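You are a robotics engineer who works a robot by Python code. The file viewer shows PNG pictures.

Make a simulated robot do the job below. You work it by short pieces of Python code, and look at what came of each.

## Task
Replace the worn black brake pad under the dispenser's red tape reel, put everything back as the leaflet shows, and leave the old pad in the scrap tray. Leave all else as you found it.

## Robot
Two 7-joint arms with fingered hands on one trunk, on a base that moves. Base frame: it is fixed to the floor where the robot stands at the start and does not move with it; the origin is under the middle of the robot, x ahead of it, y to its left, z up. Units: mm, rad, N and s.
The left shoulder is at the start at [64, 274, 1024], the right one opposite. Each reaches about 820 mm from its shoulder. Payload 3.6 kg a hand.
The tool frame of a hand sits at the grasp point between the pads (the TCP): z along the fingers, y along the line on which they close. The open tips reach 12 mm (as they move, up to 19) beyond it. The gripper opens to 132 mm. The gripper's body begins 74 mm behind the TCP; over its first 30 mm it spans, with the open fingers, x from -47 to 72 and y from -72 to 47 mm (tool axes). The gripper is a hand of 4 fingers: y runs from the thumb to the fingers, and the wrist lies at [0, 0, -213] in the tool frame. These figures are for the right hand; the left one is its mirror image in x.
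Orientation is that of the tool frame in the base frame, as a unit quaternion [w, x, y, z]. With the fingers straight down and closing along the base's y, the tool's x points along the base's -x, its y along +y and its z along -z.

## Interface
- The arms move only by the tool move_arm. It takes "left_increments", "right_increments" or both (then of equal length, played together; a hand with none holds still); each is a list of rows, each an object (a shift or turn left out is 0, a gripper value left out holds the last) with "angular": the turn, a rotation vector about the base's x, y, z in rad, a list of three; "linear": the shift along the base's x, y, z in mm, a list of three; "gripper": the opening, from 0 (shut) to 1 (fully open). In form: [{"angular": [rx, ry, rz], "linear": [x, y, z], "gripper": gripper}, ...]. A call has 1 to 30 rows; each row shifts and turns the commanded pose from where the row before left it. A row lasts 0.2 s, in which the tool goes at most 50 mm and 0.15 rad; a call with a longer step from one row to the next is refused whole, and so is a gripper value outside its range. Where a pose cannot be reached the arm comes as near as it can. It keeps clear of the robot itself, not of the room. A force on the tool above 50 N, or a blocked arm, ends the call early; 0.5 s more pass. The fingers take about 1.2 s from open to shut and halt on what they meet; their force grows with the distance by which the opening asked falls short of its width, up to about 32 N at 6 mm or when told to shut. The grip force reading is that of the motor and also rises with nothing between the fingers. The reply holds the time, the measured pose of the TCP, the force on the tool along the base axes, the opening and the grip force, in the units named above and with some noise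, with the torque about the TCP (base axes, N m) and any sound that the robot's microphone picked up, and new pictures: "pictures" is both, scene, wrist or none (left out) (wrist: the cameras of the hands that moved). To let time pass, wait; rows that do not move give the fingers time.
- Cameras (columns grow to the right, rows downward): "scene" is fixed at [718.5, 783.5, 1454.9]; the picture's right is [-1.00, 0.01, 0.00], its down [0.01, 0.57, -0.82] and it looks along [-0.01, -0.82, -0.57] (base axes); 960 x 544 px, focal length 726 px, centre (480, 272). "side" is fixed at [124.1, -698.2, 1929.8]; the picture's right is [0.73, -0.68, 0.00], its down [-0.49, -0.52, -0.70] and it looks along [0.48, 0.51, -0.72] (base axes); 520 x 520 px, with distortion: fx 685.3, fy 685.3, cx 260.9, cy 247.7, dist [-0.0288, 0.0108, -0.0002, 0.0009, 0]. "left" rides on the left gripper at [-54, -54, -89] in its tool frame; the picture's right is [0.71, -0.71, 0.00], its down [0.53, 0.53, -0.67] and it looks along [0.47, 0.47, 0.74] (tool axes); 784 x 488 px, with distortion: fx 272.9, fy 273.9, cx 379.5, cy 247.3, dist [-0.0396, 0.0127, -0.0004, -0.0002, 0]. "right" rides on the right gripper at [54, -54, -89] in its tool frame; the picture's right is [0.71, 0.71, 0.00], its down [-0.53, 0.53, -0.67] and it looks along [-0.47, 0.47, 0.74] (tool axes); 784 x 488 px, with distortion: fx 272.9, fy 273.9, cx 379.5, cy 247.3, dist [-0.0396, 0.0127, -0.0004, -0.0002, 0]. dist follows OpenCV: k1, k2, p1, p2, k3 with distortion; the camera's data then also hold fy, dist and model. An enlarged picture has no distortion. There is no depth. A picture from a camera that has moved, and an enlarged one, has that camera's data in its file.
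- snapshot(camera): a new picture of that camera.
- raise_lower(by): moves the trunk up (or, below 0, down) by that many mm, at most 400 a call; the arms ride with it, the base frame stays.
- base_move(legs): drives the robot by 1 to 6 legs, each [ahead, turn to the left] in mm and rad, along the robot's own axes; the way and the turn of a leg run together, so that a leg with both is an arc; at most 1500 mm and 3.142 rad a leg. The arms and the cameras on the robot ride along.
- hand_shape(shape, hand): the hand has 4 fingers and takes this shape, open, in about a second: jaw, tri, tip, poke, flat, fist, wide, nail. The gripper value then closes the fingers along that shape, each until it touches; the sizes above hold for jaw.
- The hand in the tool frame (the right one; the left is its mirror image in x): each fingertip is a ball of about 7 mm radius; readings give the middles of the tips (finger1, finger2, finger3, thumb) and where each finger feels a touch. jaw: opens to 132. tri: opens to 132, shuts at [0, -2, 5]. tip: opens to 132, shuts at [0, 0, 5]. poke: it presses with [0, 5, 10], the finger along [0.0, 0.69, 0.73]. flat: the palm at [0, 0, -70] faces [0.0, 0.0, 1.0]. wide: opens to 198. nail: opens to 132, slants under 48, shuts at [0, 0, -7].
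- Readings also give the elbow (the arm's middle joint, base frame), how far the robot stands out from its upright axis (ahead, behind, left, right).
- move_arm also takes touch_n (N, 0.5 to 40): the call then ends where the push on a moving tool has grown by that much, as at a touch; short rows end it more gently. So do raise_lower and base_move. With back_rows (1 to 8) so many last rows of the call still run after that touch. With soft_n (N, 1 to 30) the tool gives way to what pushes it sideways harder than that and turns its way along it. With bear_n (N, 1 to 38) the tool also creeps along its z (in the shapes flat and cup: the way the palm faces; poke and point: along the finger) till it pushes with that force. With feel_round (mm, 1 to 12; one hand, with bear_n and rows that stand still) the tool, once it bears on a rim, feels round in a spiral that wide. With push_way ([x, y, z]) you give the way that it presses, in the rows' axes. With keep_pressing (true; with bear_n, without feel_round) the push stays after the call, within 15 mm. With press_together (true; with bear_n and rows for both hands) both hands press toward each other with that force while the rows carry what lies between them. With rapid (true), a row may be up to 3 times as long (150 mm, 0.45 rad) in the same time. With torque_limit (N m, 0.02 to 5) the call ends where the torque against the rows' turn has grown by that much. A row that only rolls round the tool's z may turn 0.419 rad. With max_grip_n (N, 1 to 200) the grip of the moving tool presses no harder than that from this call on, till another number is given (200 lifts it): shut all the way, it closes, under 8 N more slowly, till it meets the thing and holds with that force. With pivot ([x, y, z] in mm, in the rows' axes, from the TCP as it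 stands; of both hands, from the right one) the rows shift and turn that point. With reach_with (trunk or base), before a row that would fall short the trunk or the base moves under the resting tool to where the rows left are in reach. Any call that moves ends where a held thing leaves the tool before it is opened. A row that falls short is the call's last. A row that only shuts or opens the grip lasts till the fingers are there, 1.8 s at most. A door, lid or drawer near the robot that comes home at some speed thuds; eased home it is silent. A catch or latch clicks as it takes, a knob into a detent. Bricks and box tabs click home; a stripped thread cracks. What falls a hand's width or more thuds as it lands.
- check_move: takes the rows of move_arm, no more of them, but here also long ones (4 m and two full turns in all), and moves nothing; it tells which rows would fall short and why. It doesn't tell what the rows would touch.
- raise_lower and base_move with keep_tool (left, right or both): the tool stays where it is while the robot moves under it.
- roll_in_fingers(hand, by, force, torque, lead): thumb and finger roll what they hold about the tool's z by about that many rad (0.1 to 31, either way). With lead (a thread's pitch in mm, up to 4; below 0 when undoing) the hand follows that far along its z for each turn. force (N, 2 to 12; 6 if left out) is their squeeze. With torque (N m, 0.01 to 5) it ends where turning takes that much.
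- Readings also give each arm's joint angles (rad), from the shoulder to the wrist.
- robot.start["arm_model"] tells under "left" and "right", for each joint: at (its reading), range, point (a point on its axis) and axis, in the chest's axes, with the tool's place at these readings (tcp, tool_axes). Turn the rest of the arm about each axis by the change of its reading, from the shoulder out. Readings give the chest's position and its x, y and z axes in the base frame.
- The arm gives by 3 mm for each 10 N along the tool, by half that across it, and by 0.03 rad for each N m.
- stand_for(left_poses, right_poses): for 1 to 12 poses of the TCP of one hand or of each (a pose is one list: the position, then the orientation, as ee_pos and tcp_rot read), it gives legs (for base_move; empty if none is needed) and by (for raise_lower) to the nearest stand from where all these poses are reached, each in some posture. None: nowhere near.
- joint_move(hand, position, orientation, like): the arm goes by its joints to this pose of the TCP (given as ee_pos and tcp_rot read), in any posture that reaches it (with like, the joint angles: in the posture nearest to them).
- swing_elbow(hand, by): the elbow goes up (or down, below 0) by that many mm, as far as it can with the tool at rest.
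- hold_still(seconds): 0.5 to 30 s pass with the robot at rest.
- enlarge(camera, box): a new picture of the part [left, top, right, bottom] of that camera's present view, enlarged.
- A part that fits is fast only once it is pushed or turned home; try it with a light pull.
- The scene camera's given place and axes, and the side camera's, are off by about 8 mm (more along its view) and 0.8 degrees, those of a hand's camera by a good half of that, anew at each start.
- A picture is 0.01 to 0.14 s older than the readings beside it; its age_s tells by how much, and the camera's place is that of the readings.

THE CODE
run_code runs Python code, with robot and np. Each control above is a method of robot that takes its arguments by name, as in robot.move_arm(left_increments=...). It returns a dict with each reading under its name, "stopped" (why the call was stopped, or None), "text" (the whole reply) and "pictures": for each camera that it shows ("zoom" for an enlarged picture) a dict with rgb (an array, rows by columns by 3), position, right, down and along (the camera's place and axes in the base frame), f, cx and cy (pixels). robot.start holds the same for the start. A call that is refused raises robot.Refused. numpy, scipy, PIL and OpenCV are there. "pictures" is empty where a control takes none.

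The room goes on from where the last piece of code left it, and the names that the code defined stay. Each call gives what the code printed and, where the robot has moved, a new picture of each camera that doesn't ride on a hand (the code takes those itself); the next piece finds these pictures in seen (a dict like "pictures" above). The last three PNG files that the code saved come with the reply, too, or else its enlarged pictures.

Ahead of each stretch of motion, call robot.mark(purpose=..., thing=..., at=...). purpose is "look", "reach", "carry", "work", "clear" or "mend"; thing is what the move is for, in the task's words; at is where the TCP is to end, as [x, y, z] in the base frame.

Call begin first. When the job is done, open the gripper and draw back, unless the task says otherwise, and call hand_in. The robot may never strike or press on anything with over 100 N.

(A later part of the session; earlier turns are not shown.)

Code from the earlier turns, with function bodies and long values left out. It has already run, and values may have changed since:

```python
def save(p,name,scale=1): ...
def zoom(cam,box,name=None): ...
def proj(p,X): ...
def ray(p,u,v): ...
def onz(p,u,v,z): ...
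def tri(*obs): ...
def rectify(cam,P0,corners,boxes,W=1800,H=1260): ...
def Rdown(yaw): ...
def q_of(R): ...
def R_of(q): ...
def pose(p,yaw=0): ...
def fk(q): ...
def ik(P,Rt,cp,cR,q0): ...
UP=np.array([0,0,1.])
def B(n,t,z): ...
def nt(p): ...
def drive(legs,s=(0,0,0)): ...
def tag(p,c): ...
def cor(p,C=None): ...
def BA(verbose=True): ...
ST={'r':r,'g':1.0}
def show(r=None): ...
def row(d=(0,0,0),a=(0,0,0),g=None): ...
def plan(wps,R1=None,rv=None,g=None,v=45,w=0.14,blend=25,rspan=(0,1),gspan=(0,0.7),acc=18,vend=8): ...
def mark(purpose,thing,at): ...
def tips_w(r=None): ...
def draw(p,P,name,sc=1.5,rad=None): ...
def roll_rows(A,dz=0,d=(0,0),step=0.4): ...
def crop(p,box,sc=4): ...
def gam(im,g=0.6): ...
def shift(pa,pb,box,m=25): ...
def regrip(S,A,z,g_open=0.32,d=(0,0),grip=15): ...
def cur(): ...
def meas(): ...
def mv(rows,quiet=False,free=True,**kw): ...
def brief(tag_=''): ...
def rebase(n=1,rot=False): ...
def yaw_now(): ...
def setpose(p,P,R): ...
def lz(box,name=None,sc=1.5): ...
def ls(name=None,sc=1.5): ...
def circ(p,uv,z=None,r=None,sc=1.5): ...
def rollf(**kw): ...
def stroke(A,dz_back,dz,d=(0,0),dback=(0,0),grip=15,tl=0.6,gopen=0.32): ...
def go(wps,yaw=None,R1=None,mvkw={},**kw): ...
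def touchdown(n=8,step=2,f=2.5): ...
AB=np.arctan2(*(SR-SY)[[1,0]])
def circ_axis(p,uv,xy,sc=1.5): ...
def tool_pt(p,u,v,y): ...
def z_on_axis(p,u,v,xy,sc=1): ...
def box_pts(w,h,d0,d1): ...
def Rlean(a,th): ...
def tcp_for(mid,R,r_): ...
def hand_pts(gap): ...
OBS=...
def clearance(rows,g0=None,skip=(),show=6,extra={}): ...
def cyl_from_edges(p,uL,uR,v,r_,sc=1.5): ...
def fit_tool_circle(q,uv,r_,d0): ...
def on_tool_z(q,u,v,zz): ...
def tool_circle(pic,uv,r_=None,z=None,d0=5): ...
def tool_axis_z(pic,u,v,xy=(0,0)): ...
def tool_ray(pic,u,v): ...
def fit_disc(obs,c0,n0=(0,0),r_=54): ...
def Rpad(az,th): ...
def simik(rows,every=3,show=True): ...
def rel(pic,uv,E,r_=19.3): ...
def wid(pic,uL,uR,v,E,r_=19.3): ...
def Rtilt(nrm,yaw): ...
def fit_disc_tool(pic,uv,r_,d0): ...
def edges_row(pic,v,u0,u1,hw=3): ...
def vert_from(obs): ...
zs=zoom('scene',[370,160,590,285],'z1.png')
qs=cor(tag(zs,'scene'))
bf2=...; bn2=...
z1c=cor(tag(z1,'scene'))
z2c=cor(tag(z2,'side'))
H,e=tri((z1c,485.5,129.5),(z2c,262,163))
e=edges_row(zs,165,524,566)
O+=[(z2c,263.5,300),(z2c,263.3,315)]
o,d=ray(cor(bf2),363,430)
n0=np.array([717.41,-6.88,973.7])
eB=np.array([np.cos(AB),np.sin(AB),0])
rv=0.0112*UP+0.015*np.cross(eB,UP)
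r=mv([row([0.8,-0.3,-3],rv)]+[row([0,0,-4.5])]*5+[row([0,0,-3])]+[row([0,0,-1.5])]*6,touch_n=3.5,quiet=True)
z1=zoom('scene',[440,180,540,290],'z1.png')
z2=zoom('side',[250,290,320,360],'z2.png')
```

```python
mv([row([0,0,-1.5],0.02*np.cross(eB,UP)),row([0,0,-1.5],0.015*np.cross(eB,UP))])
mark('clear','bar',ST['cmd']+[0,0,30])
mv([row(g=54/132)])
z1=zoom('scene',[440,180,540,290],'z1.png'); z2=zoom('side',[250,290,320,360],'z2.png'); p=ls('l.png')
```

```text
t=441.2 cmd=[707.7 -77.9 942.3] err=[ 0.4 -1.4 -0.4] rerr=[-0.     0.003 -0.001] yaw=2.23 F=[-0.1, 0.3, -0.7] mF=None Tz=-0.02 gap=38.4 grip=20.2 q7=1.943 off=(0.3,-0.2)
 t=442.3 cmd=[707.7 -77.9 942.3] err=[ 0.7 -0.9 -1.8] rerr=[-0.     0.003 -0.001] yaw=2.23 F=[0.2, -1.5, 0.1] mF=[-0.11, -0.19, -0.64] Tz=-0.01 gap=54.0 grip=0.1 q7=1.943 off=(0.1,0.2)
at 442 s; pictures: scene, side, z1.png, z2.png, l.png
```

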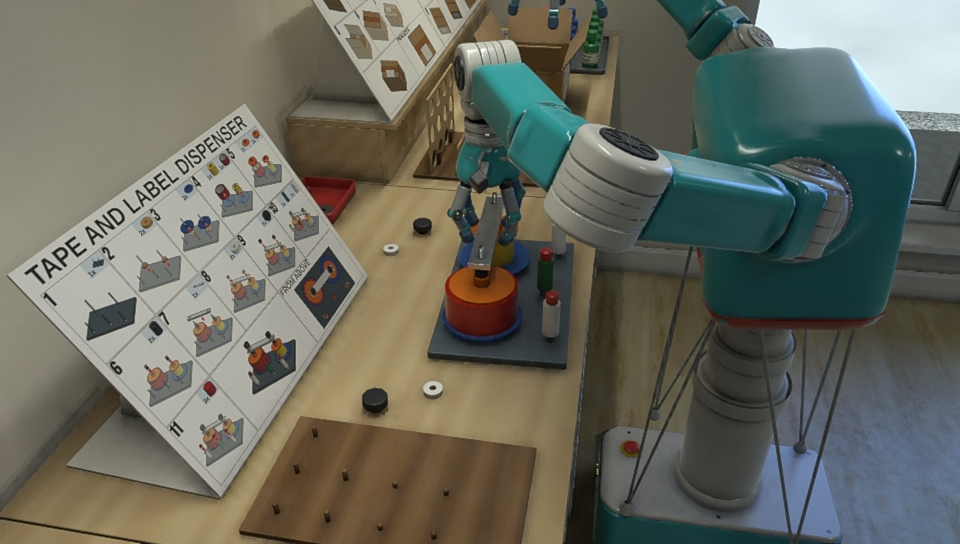

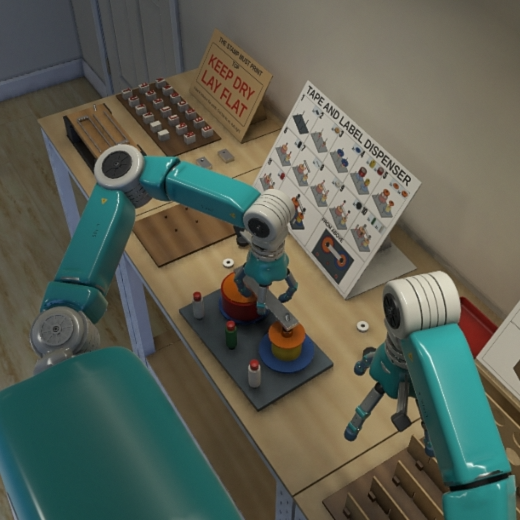

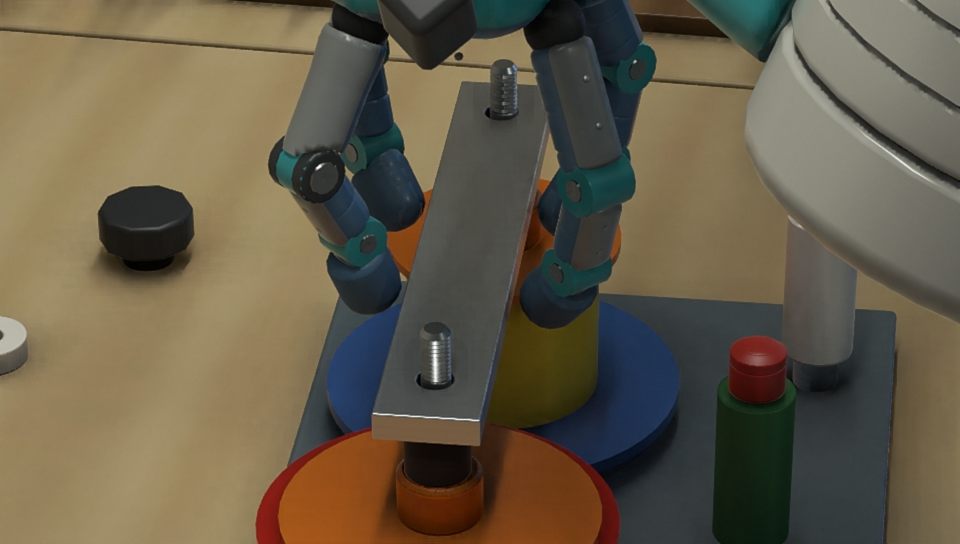

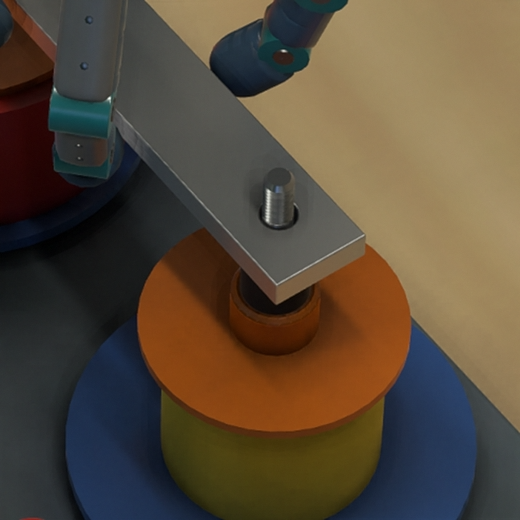

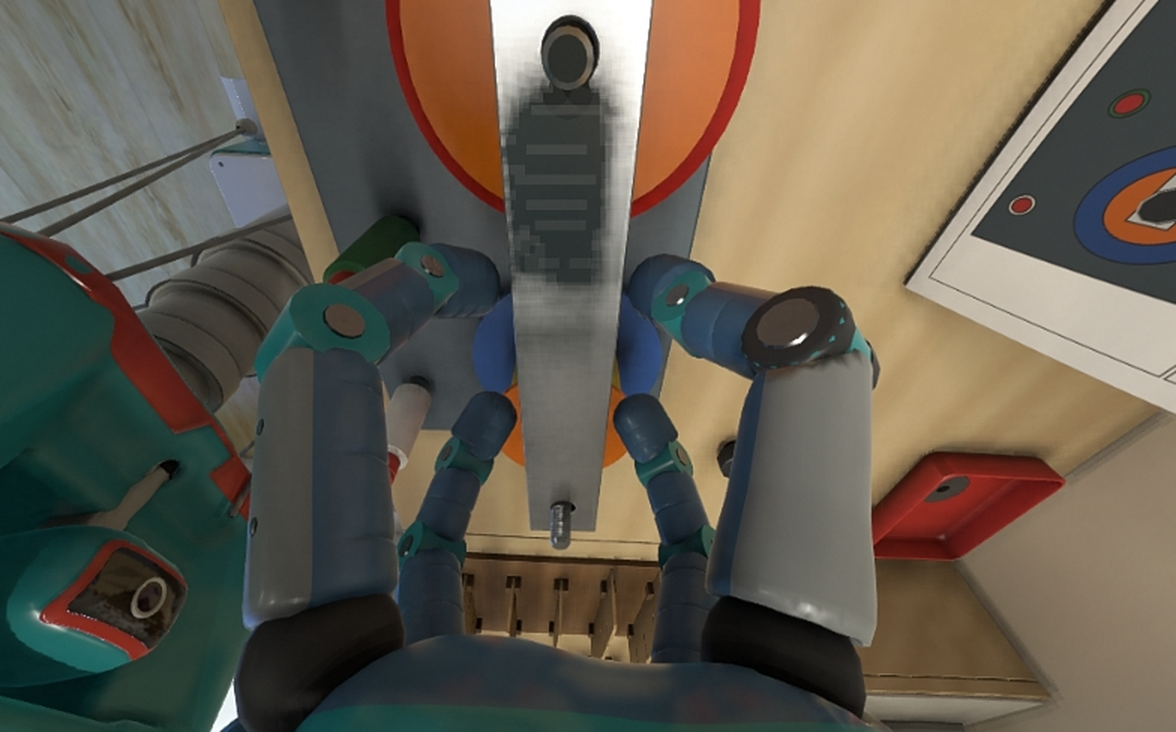

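```python
c0=ST['cmd'].copy(); PW=np.array([779.3,115.8,0]); YW=2.40
for i in range(9): OBS.pop(f'bar{i}',None)
mark('reach','white washer',PW+[0,0,823])
rows=plan([np.r_[c0[:2],990],PW+[0,0,985],PW+[0,0,866]],R1=Rdown(YW),g=1.0,v=42,acc=15,vend=7,blend=[18,45],rspan=(0.1,0.7),gspan=(0.35,0.6))
clearance(rows,g0=54/132,skip=('table',),show=4)
mv(rows); ST['yaw']=YW
r=robot.hand_shape(shape='nail',hand='left'); ST['r']=r; ST['g']=1.0; brief('nail')
p=ls('l.png'); pz=lz([320,140,440,250],'a.png',1)
```

```text
[('reelR', (13.3, 'f2', 10)), ('knobR', (18.0, 'th', 10)), ('spindleR', (18.1, 'f2', 4)), ('spacerY', (34.6, 'f2', 0))]
 t=445.1 cmd=[779.3 115.8 866. ] err=[-0.8  0.6 -1.7] rerr=[-0.001 -0.002 -0.003] yaw=2.40 F=[-0.5, -0.1, -0.2] mF=None Tz=0.0 gap=131.8 grip=0.1 q7=1.497 off=(-0.2,-0.1)
nail t=446.0 cmd=[779.3 115.8 866. ] err=[-0.7  0.3 -1.4] rerr=[-0.001 -0.002 -0.003] yaw=2.40 F=[0.4, 0.0, 0.4] mF=None Tz=-0.02 gap=131.9 grip=0.2 q7=1.497 off=(0.9,-0.1)
at 446 s; pictures: scene, side, l.png, a.png
```

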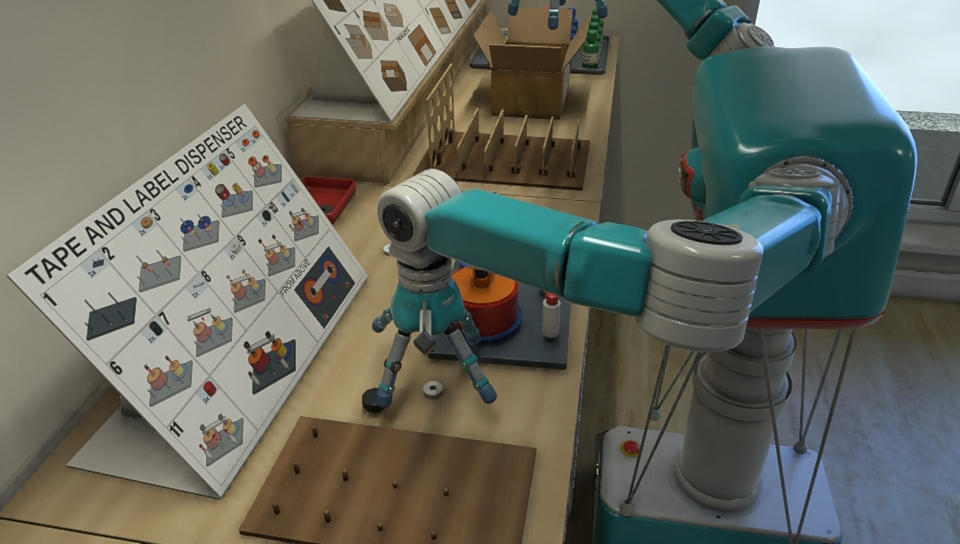

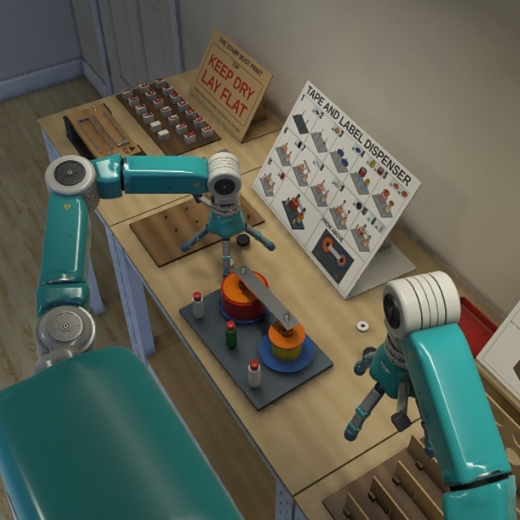

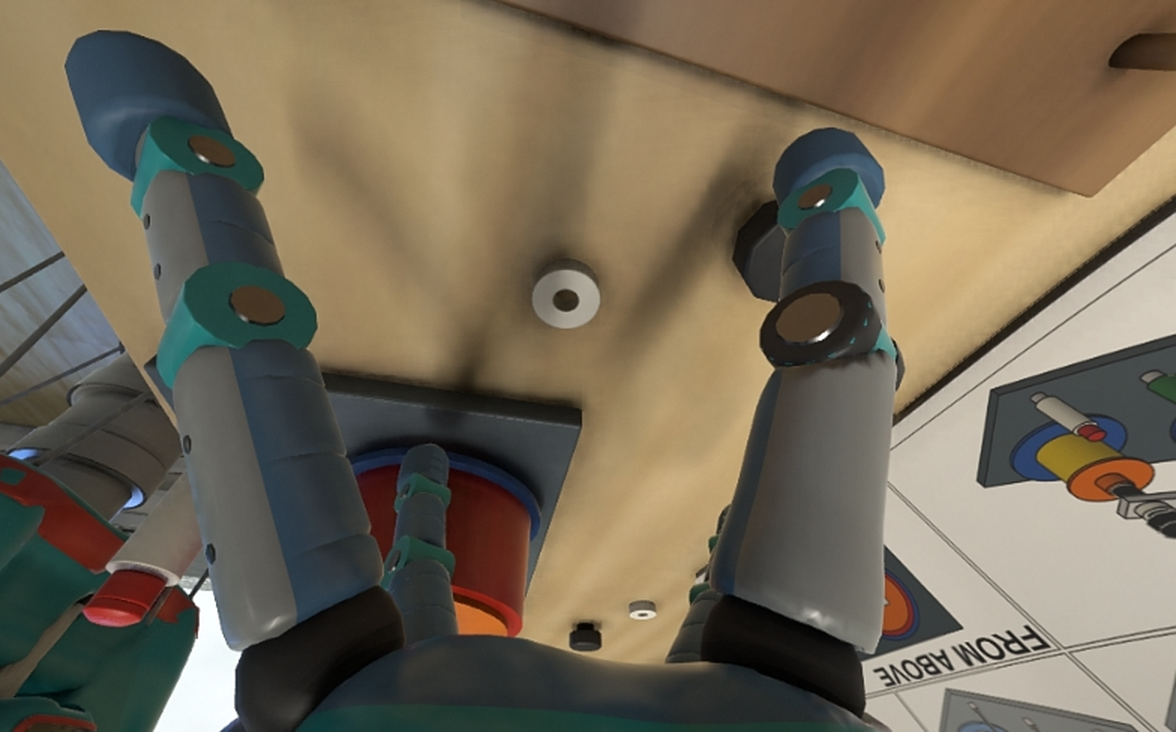

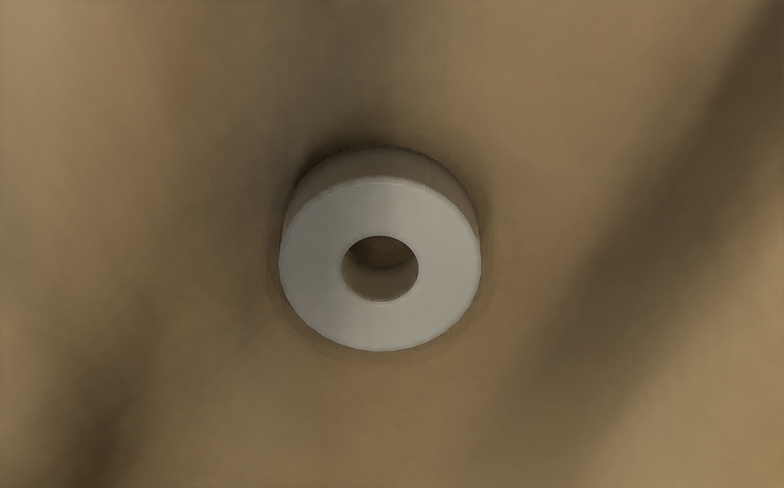

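```python
top=[(279,264),(308,203),(380,177),(452,203),(482,264),(452,326),(380,351),(308,326)]
a=tool_circle(pz,top,z=34.4); b=tool_circle(pz,top,r_=12,d0=34); print(a,b)
o=(a[0][:2]+b[0][:2])/2; d=ST['R'].apply([o[0],o[1]+0.6,0]); c0=ST['cmd'].copy()
mv([row(d*0.5+[0,0,-2],g=34/132),row(d*0.5+[0,0,-3]),row([0,0,-4]),row([0,0,-5]),row([0,0,-6]),row([0,0,-6]),row([0,0,-5])],max_grip_n=20)
print(ST['r']['left_fingertips'])
pz=lz([320,190,440,300],'a.png',1)
```

```text
(array([-0.24,  0.37, -0.  , 12.06]), np.float64(0.12)) (array([-0.52,  0.07, 33.76,  0.  ]), np.float64(0.12))
 t=447.9 cmd=[778.5 115.5 835. ] err=[ 1.1 -0.8 -2. ] rerr=[-0.001 -0.002 -0.003] yaw=2.40 F=[0.3, -0.5, 0.0] mF=None Tz=0.0 gap=45.0 grip=4.6 q7=1.508 off=(1.8,-1.6)
[[-92.1, -0.2, -5.9], [0.1, 24.5, -7.5], [95.7, -0.1, -9.6], [0.2, -27.7, -5.1]]
at 448 s; pictures: scene, side, a.png
```

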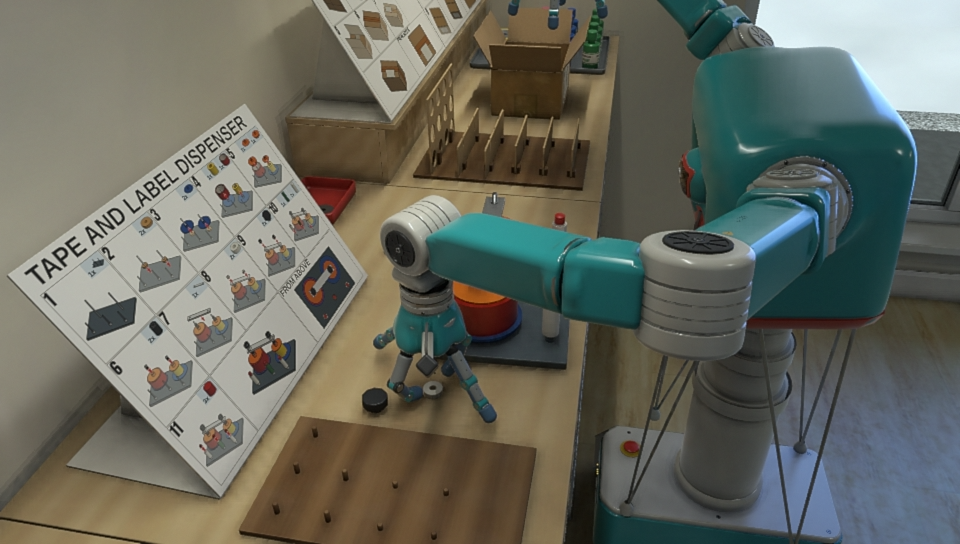

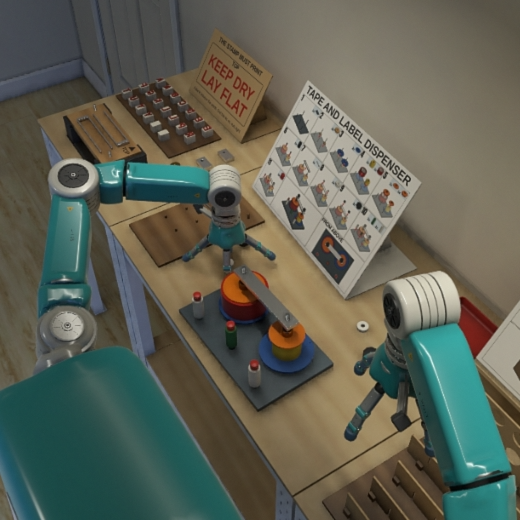

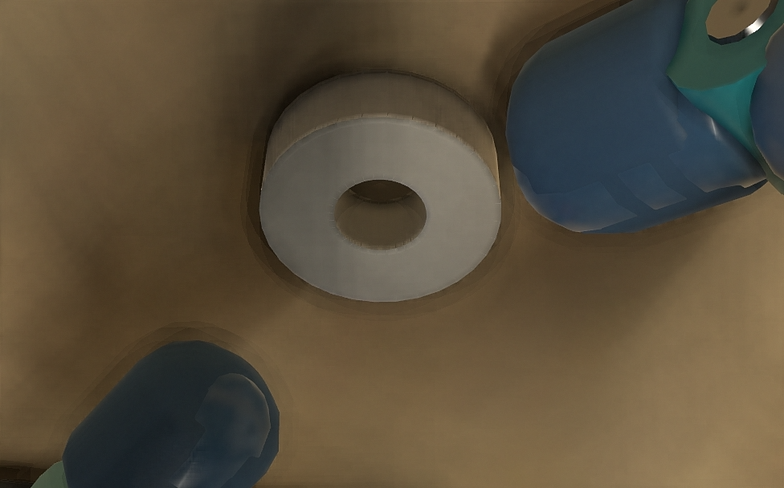

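```python
top=[(260,207),(295,143),(380,115),(465,143),(501,207),(465,272),(380,301),(295,272)]
b=tool_circle(pz,top,r_=12,d0=3); print(b,tool_circle(pz,top,z=3.2))
d=ST['R'].apply([b[0][0],b[0][1]+0.6,0])
r=mv([row(d+[0,0,-3]),row([0,0,-3]),row([0,0,-2])]+[row([0,0,-1.5])]*5,touch_n=3,quiet=True)
if r['stopped']: ST['cmd'][2]=meas()[0][2]+1.0
brief('down'); print(r.get('left_touch'))
r=mv([row(g=0.0),row(),row()],max_grip_n=5,bear_n=3)
print(r.get('left_touch'),r['left_fingertips'])
w_ref0=lz([320,205,440,315],'a.png',1)
```

```text
(array([0.16, 0.16, 3.86, 0.  ]), np.float64(0.2)) (array([-0.23, -0.24,  0.  , 11.91]), np.float64(0.19))
STOPPED: stopped in row 8 (left hand): the force on the tool changed by as much as was asked; the commanded pose now lies on the row's line, as far along as the tool got | off [-0.7 -2.4 -0.6] [-0.001 -0.002 -0.003]
down t=450.5 cmd=[778.1 114.8 819.9] err=[-0.7 -2.4 -1. ] rerr=[-0.001 -0.002 -0.003] yaw=2.40 F=[-0.2, 0.2, 2.3] mF=None Tz=-0.03 gap=34.3 grip=0.1 q7=1.515 off=(1.2,-0.5)
[None, [0.0, 21.1, -0.2], None, [-0.2, -24.1, -0.3]]
 t=451.6 cmd=[778.1 114.8 819.9] err=[-1.  -2.6 -1.1] rerr=[-0.001 -0.002 -0.003] yaw=2.40 F=[-0.3, -0.3, 2.0] mF=[-0.34, -0.31, 3.13] Tz=0.0 gap=21.3 grip=4.8 q7=1.515 off=(0.7,-1.2)
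[None, [1.6, 12.7, -5.5], None, [-1.2, -13.6, -4.9]] [[-93.6, -0.1, -7.9], [-0.2, 14.8, -7.1], [95.0, -0.5, -7.9], [0.4, -17.3, -7.9]]
at 452 s; pictures: scene, side, a.png
```

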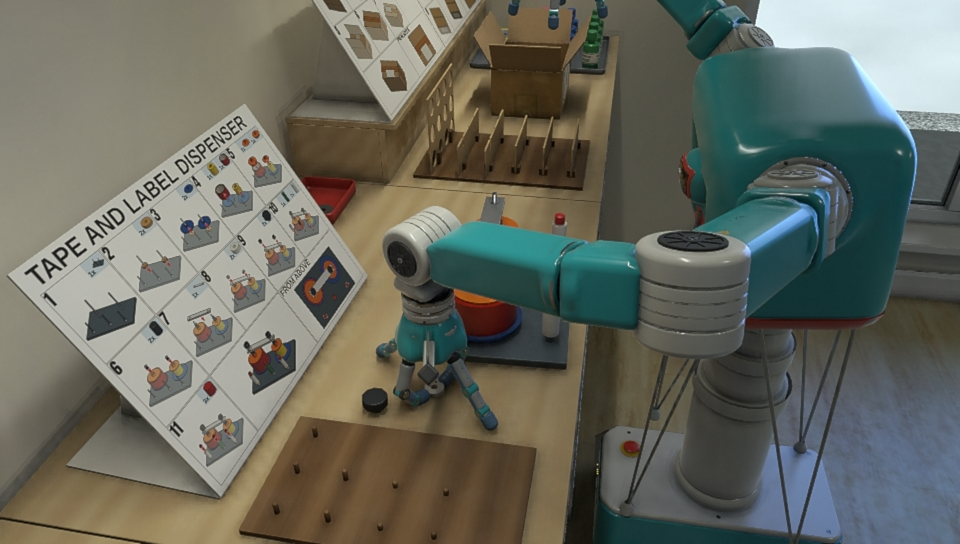

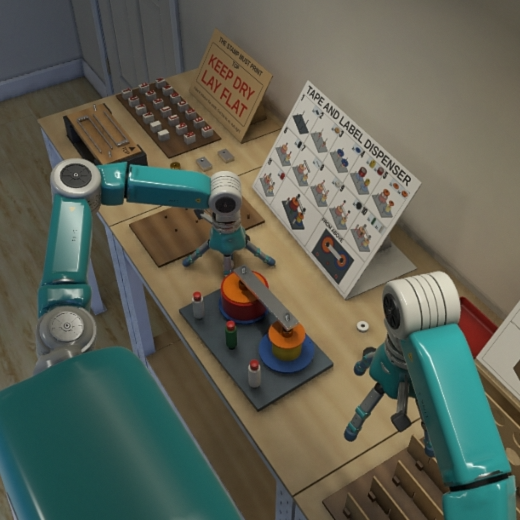

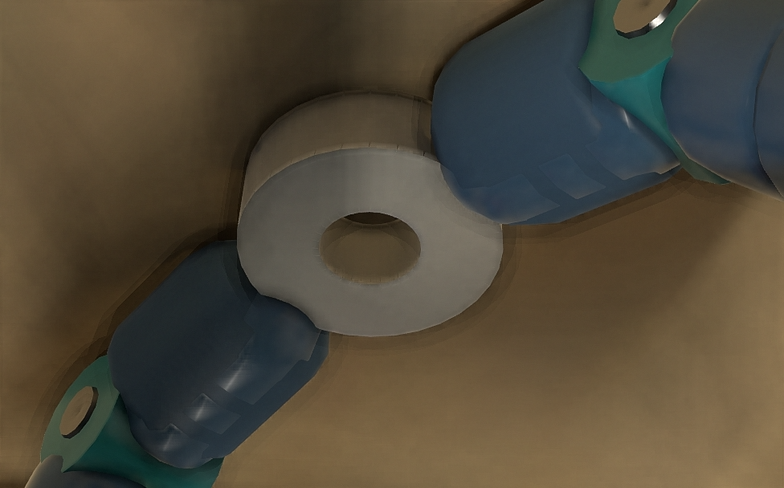

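```python
top=[(237,240),(275,175),(370,147),(503,240),(468,308),(372,336),(330,331),(248,285)]
b=tool_circle(w_ref0,top,r_=12,d0=-10); print(b)
mark('carry','white washer',[717.2,-7.0,942])
mv([row([0,0,4]),row([0,0,8]),row([0,0,8])],quiet=True)
w_ref1=lz([320,205,440,315],None,1); s=shift(w_ref0,w_ref1,(305,200,435,295),m=25); print(s,ST['r'].get('left_touch'))
if np.hypot(*s[:2])<10 and not ST['r']['stopped']:
    c0=ST['cmd'].copy(); T_=np.array([717.2,-7.0,0])-ST['R'].apply([b[0][0],b[0][1],0]); T_[2]=0
    go([np.r_[c0[:2],980],T_+[0,0,980],T_+[0,0,966]],v=34,acc=11,vend=4,blend=[35,10])
    w_ref2=lz([320,205,440,315],None,1); print(shift(w_ref1,w_ref2,(305,200,435,295),m=25),ST['r'].get('left_touch'))
    pz=lz([320,170,440,300],'a.png',1); z1=zoom('scene',[455,215,510,275],'z1.png'); z2=zoom('side',[222,245,268,291],'z2.png')
```

```text
(array([ -1.04,   0.02, -11.46,   0.  ]), np.float64(0.31))
(0.86, 0.58, 0.83) [None, [1.3, 10.3, -7.1], None, [-1.0, -12.3, -7.3]]
 t=455.6 cmd=[718.   -7.7 966. ] err=[-0.5 -1.  -1.2] rerr=[-0.001 -0.002 -0.003] yaw=2.40 F=[0.5, 0.9, -0.6] mF=None Tz=0.03 gap=19.4 grip=5.3 q7=1.916 off=(-3.8,-1.2)
(1.0, -0.42, 0.81) [None, [1.2, 11.6, -7.1], None, [-1.0, -11.3, -7.1]]
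at 456 s; pictures: scene, side, a.png, z1.png, z2.png
```

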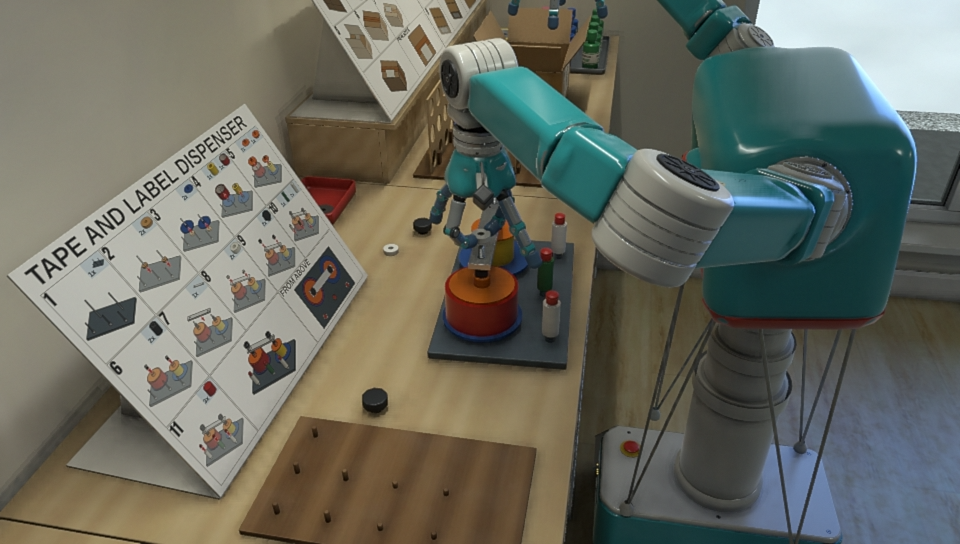

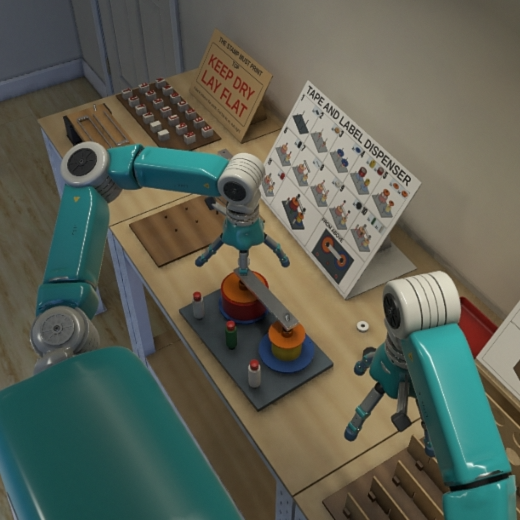

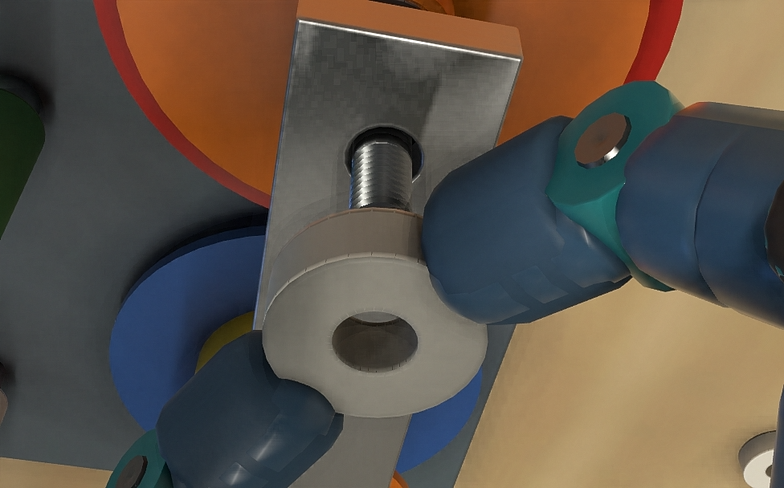

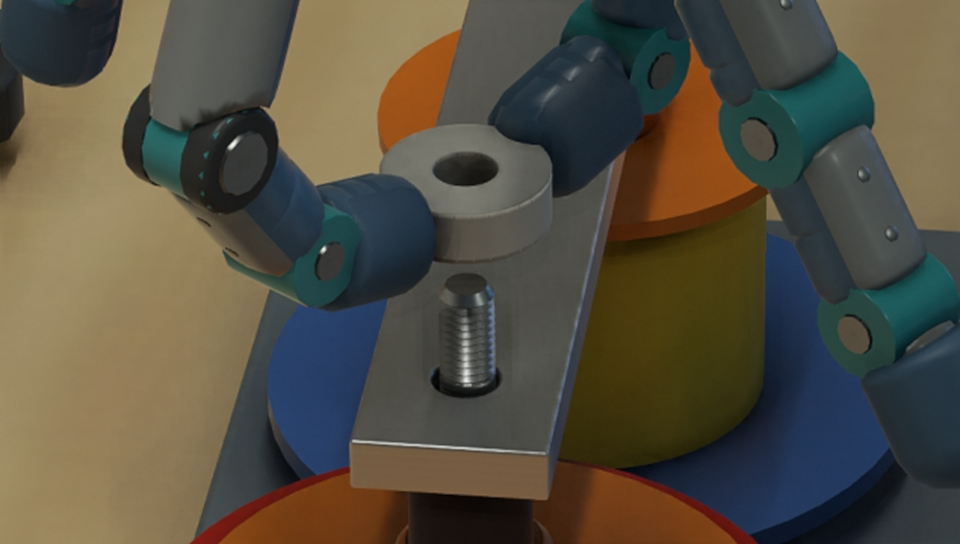

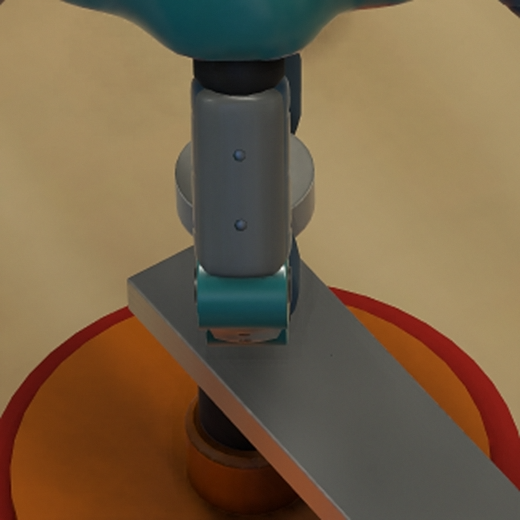

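```python
z1c=cor(tag(z1,'scene')); z2c=cor(tag(z2,'side'))
print('washer',vert_from([(z1c,465.7,168),(z2c,245.3,195)]),'spindle x',vert_from([(z1c,466.5,285),(z1c,468,350)]+[(z2c,245.3,195)]))
top=[(263,335),(290,280),(375,253),(488,335),(455,393),(375,417),(345,414),(272,368)]
print('washer',circ(pz,top,r=12,sc=1))
print('spindle',circ(pz,[(353,160),(362,146),(383,139),(403,146),(412,160)],z=942.5,sc=1),cyl_from_edges(pz,350,411,195,4,sc=1))
```

```text
washer (array([719.28,  -8.11]), array([-0.,  0.])) spindle x (array([719.36,  -8.02]), array([-0.04,  0.04,  0.  ]))
washer (array([717.42,  -6.23, 978.06,  12.  ]), 0.21)
spindle (array([717.83,  -8.54, 942.5 ,   3.96]), 0.03) [717.7  -10.71   0.  ]
at 456 s; pictures: none, as the robot has not moved
```

```python
q=cor(pz)
for z_ in (941,942.2,943.5):
    a=onz(q,298,19,z_); b=onz(q,522,57,z_); print(z_,np.linalg.norm(a-b).round(2),((a+b)/2-17*eB).round(2),circ(pz,[(345,160),(356,136),(385,125),(414,137),(425,162),(418,178)],z=z_,sc=1))
pc_=lz([350,195,410,280],'a.png',1)
print(proj(z2c,[[719.55,-7.7,975],[719.55,-7.7,930],[719.55,-7.7,905]]))
```

```text
941 27.9 [718.23  -7.57 941.  ] (array([718.14,  -8.84, 941.  ,   5.37]), 0.1)
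942.2 27.61 [718.18  -6.93 942.2 ] (array([718.12,  -8.01, 942.2 ,   5.31]), 0.1)
943.5 27.29 [718.13  -6.23 943.5 ] (array([718.09,  -7.1 , 943.5 ,   5.25]), 0.1)
[[244.21010329 172.29641752]
 [249.49857349 348.87331962]
 [252.33039743 443.42518044]]
at 456 s; pictures: a.png
```

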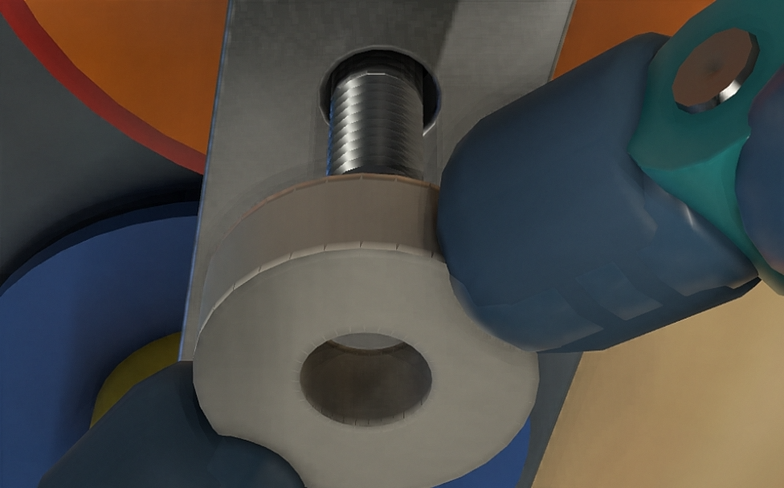

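```python
r=mv([row([0.3,-0.2,-4])]+[row([0,0,-4.5])]*4+[row([0,0,-1.5])]*4,touch_n=2.5,quiet=True)
if r['stopped']: ST['cmd'][2]=meas()[0][2]+1.0
brief('down'); print(r.get('left_touch'))
pz=lz([320,205,440,315],'a.png',1)
```

```text
STOPPED: stopped in row 9 (left hand): the force on the tool changed by as much as was asked; the commanded pose now lies on the row's line, as far along as the tool got | off [ 0.2 -2.9  0.7] [-0.001 -0.002 -0.003]
down t=458.2 cmd=[718.3  -7.9 939.7] err=[ 0.2 -2.9 -1. ] rerr=[-0.001 -0.002 -0.003] yaw=2.40 F=[0.5, 1.1, 3.1] mF=None Tz=0.02 gap=19.8 grip=5.0 q7=1.929 off=(-3.8,-1.2)
[None, [1.0, 11.7, -5.1], None, [-1.7, -12.9, -4.9]]
at 458 s; pictures: scene, side, a.png
```

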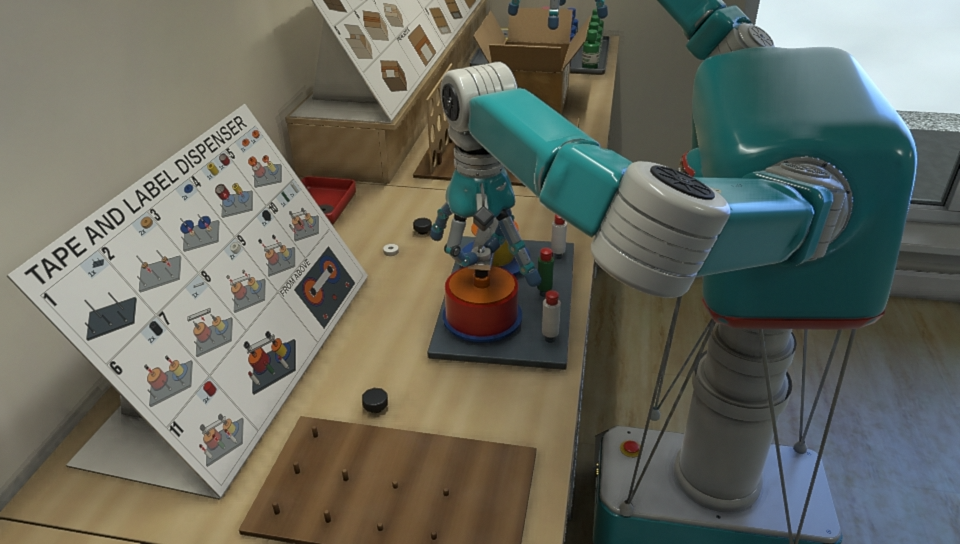

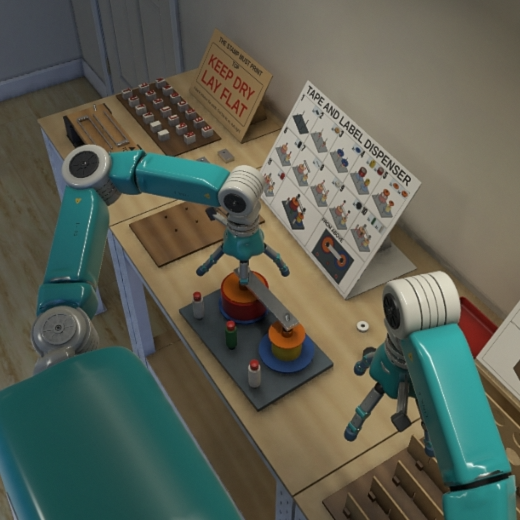

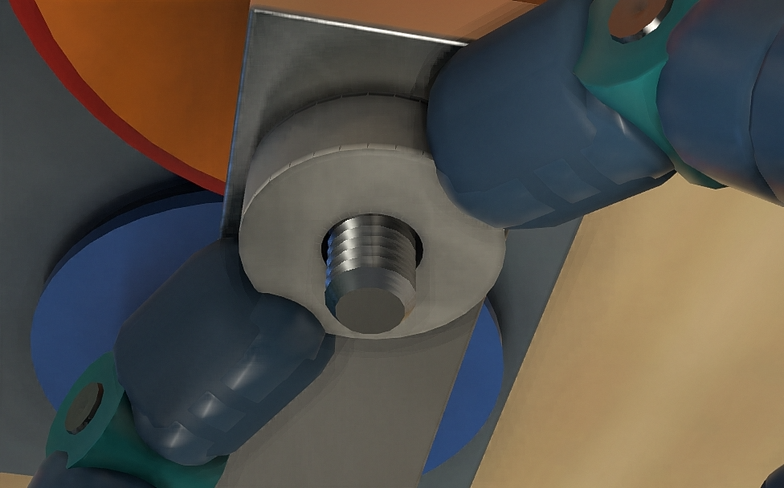

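```python
mark('clear','white washer',np.r_[ST['cmd'][:2],970])
mv([row([0,0,0.7],g=34/132)],quiet=True,max_grip_n=20)
c0=ST['cmd'].copy(); PW=np.array([862.8,-205.7,0]); YW2=2.72
mark('reach','second white washer',PW+[0,0,821])
rows=plan([np.r_[c0[:2],985],PW+[-15,10,975],PW+[0,0,838]],rv=[0,0,YW2-ST['yaw']],v=42,acc=15,vend=6,blend=[15,45],rspan=(0.15,0.8))
clearance(rows,g0=50/132,skip=('table','washerY','reelR','spindleR'),show=4); print(simik(rows,show=False)[-1]); print(robot.check_move(left_increments=rows)['text'].split('\n')[0])
```

```text
[('knobY', (10.8, 'f2', 11)), ('leaflet', (19.5, 'th', 11)), ('spindleY', (54.0, 'f2', 4)), ('rollW1', (54.4, 'f1', 0))]
(array([ 1.77741194,  0.55125564, -1.49327371,  0.91839475, -1.33170669,
        1.51322088,  2.04240586]), np.float64(0.0005612125397039823), array([ 648.5,  123.5, 1060.5]), array([ 886. ,  -41.7, 1050.8]))
every row is in reach
at 460 s; pictures: scene, side
```

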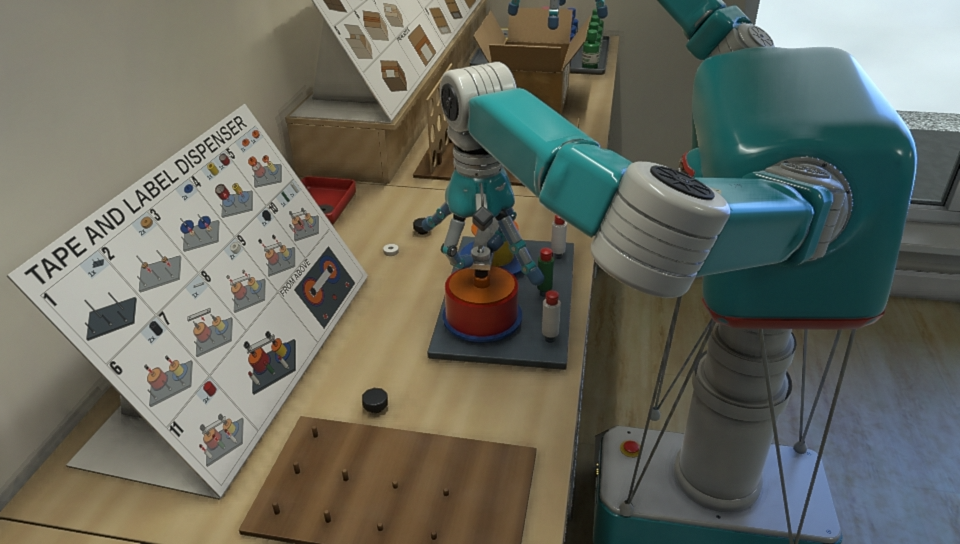

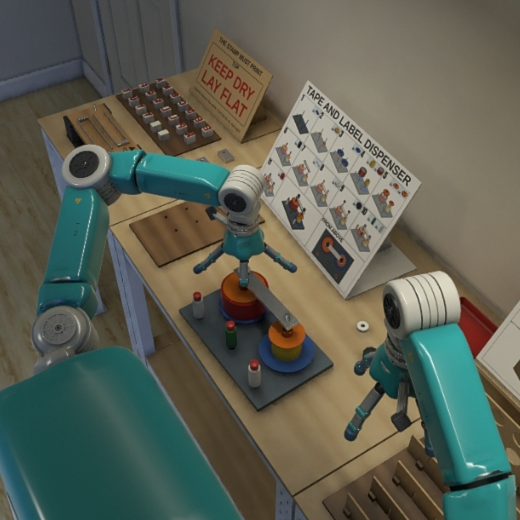

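```python
mv(rows); ST['yaw']=YW2
pz=lz([320,190,440,300],'a.png',1); print(ST['r']['left_fingertips'])
```

```text
t=462.6 cmd=[ 862.8 -205.7  838. ] err=[ 0.  -0.2 -2.6] rerr=[0.007 0.003 0.002] yaw=2.72 F=[0.4, -0.7, -0.1] mF=None Tz=-0.01 gap=34.6 grip=0.2 q7=2.053 off=(-0.9,0.0)
[[-95.8, -0.8, -10.4], [-0.3, 23.6, -7.5], [94.0, 0.2, -8.5], [0.0, -23.6, -6.5]]
at 463 s; pictures: scene, side, a.png
```

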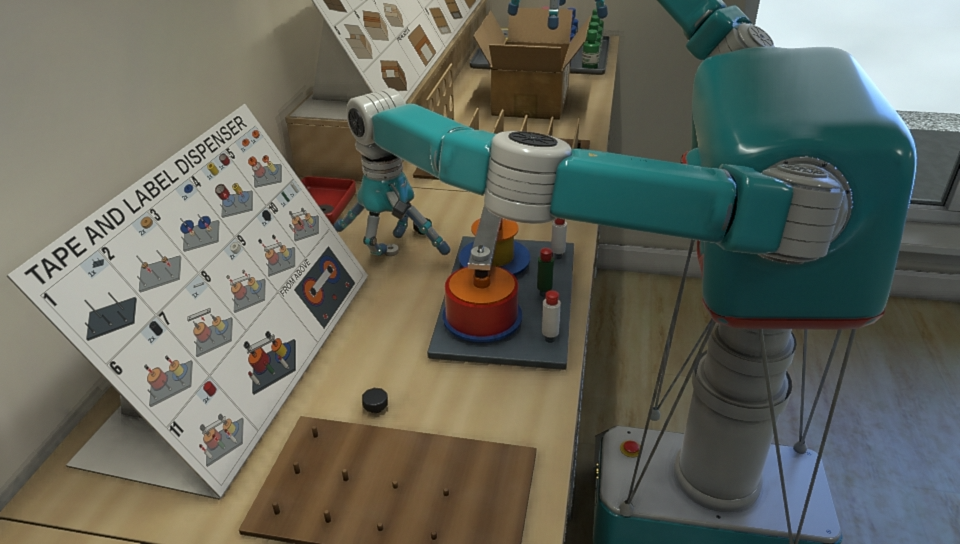

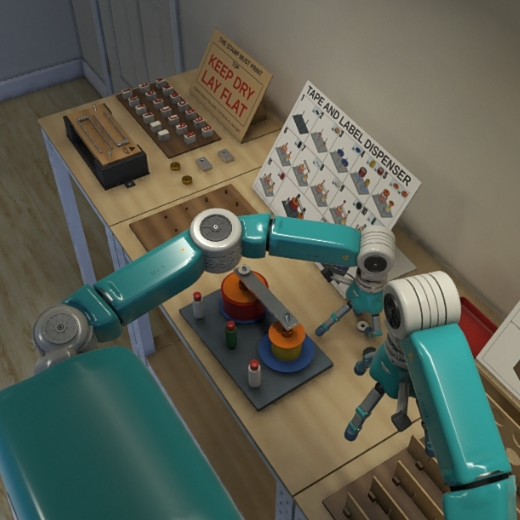

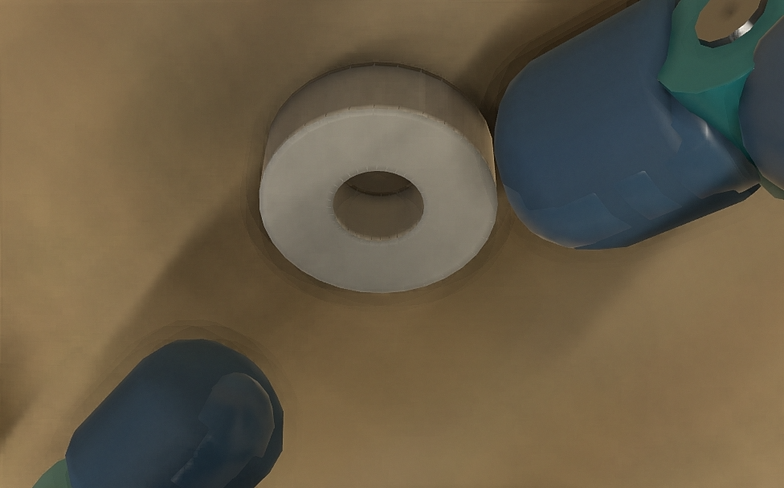

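```python
top=[(259,199),(294,134),(378,106),(462,134),(497,199),(462,264),(378,293),(294,264)]
b=tool_circle(pz,top,r_=12,d0=5); a=tool_circle(pz,top,z=5.6); print(a,b); o=(a[0][:2]+b[0][:2])/2
d=ST['R'].apply([o[0],o[1]+0.2,0])
r=mv([row(d+[0,0,-4]),row([0,0,-4]),row([0,0,-3])]+[row([0,0,-1.5])]*6,touch_n=3,quiet=True)
if r['stopped']: ST['cmd'][2]=meas()[0][2]+1.0
brief('down'); print(r.get('left_touch'))
r=mv([row(g=0.0),row(),row()],max_grip_n=5,bear_n=3)
print(r.get('left_touch'),r['left_fingertips'])
w_ref0=lz([320,205,440,315],None,1)
mark('carry','second white washer',[697.7,-150.2,942])
mv([row([0,0,4]),row([0,0,8]),row([0,0,8])],quiet=True)
w_ref1=lz([320,205,440,315],'a.png',1); s=shift(w_ref0,w_ref1,(305,200,435,295),m=25); print(s,ST['r'].get('left_touch'))
```

```text
(array([ 0.23,  0.59, -0.  , 12.08]), np.float64(0.23)) (array([-0.13,  0.2 ,  4.97,  0.  ]), np.float64(0.22))
STOPPED: stopped in row 9 (left hand): the force on the tool changed by as much as was asked; the commanded pose now lies on the row's line, as far along as the tool got | off [ 0.3 -1.2  1.7] [0.007 0.003 0.002]
down t=465.1 cmd=[ 862.6 -206.3  820.7] err=[ 0.3 -1.2 -1. ] rerr=[0.007 0.003 0.002] yaw=2.72 F=[-0.2, 0.2, 1.0] mF=None Tz=0.01 gap=34.0 grip=0.0 q7=2.054 off=(-0.9,0.6)
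[None, [1.2, 21.8, -0.4], None, [0.4, -21.8, 0.2]]
 t=466.6 cmd=[ 862.6 -206.3  820.7] err=[ 0.4 -1.5 -0.8] rerr=[ 0.001 -0.004 -0.001] yaw=2.72 F=[1.3, -0.6, 5.5] mF=[0.13, -0.51, 3.24] Tz=0.0 gap=20.4 grip=5.2 q7=2.059 off=(-0.6,-0.6)
[[-91.8, -0.1, 0.4], [-1.2, 11.3, -6.7], [90.7, 0.1, 0.5], [0.6, -12.0, -8.1]] [[-91.7, -0.3, -4.6], [-0.1, 16.4, -7.9], [90.6, -0.2, -5.3], [0.1, -17.6, -7.4]]
(-0.16, -0.15, 0.91) [None, [-1.0, 11.4, -7.3], None, [0.9, -11.7, -6.9]]
at 468 s; pictures: scene, side, a.png
```

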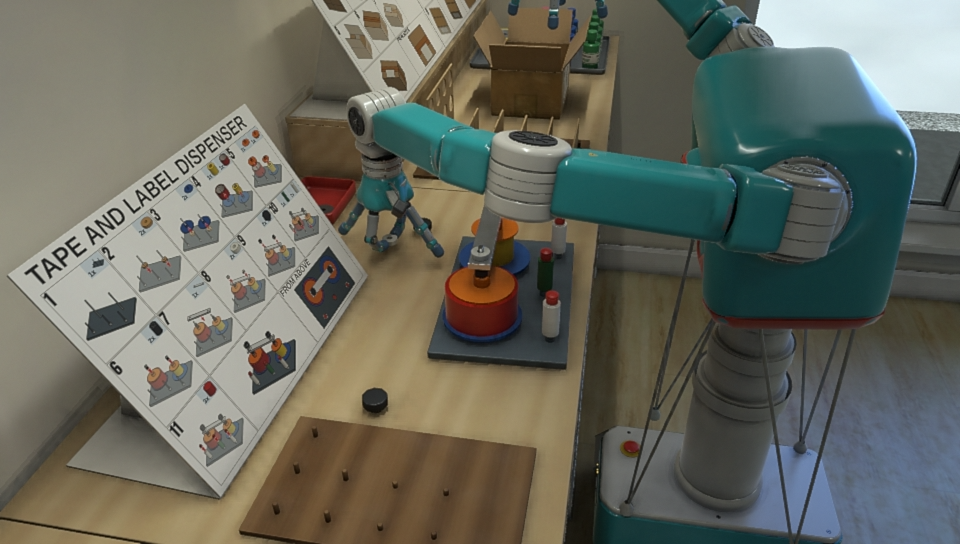

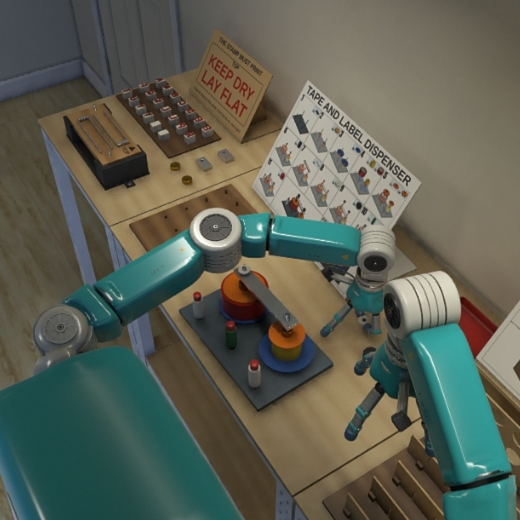

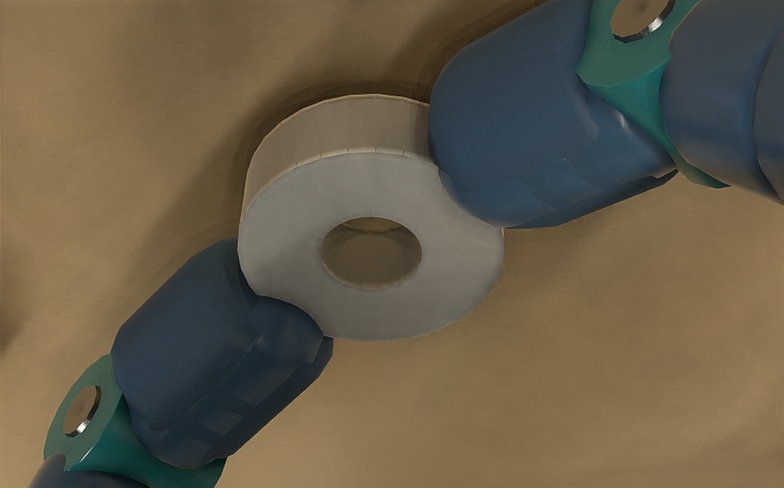

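```python
top=[(238,245),(276,180),(371,151),(504,245),(469,313),(373,341),(335,337),(249,290)]
b=tool_circle(w_ref1,top,r_=12,d0=-10); print(b)
c0=ST['cmd'].copy(); T_=np.array([698.0,-149.9,0])-ST['R'].apply([b[0][0],b[0][1],0]); T_[2]=0
go([np.r_[c0[:2]+[-10,4],982],T_+[0,0,982],T_+[0,0,966]],v=34,acc=11,vend=4,blend=[45,10])
w_ref2=lz([320,205,440,315],None,1); print(shift(w_ref1,w_ref2,(305,200,435,295),m=25),ST['r'].get('left_touch'))
pz=lz([350,195,410,280],'a.png',1); z1=zoom('scene',[470,165,520,220],'z1.png'); z2=zoom('side',[264,290,310,336],'z2.png')
```

```text
(array([ -0.94,  -0.04, -12.05,   0.  ]), np.float64(0.29))
 t=470.6 cmd=[ 698.8 -150.3  966. ] err=[ 0.2 -1.5 -3. ] rerr=[ 0.002 -0.    -0.001] yaw=2.72 F=[-0.1, -0.9, -0.1] mF=None Tz=0.02 gap=20.3 grip=4.6 q7=2.541 off=(-0.5,-0.6)
(-0.07, 1.15, 0.75) [None, [-1.0, 10.8, -7.0], None, [1.0, -12.1, -7.2]]
at 471 s; pictures: scene, side, a.png, z1.png, z2.png
```

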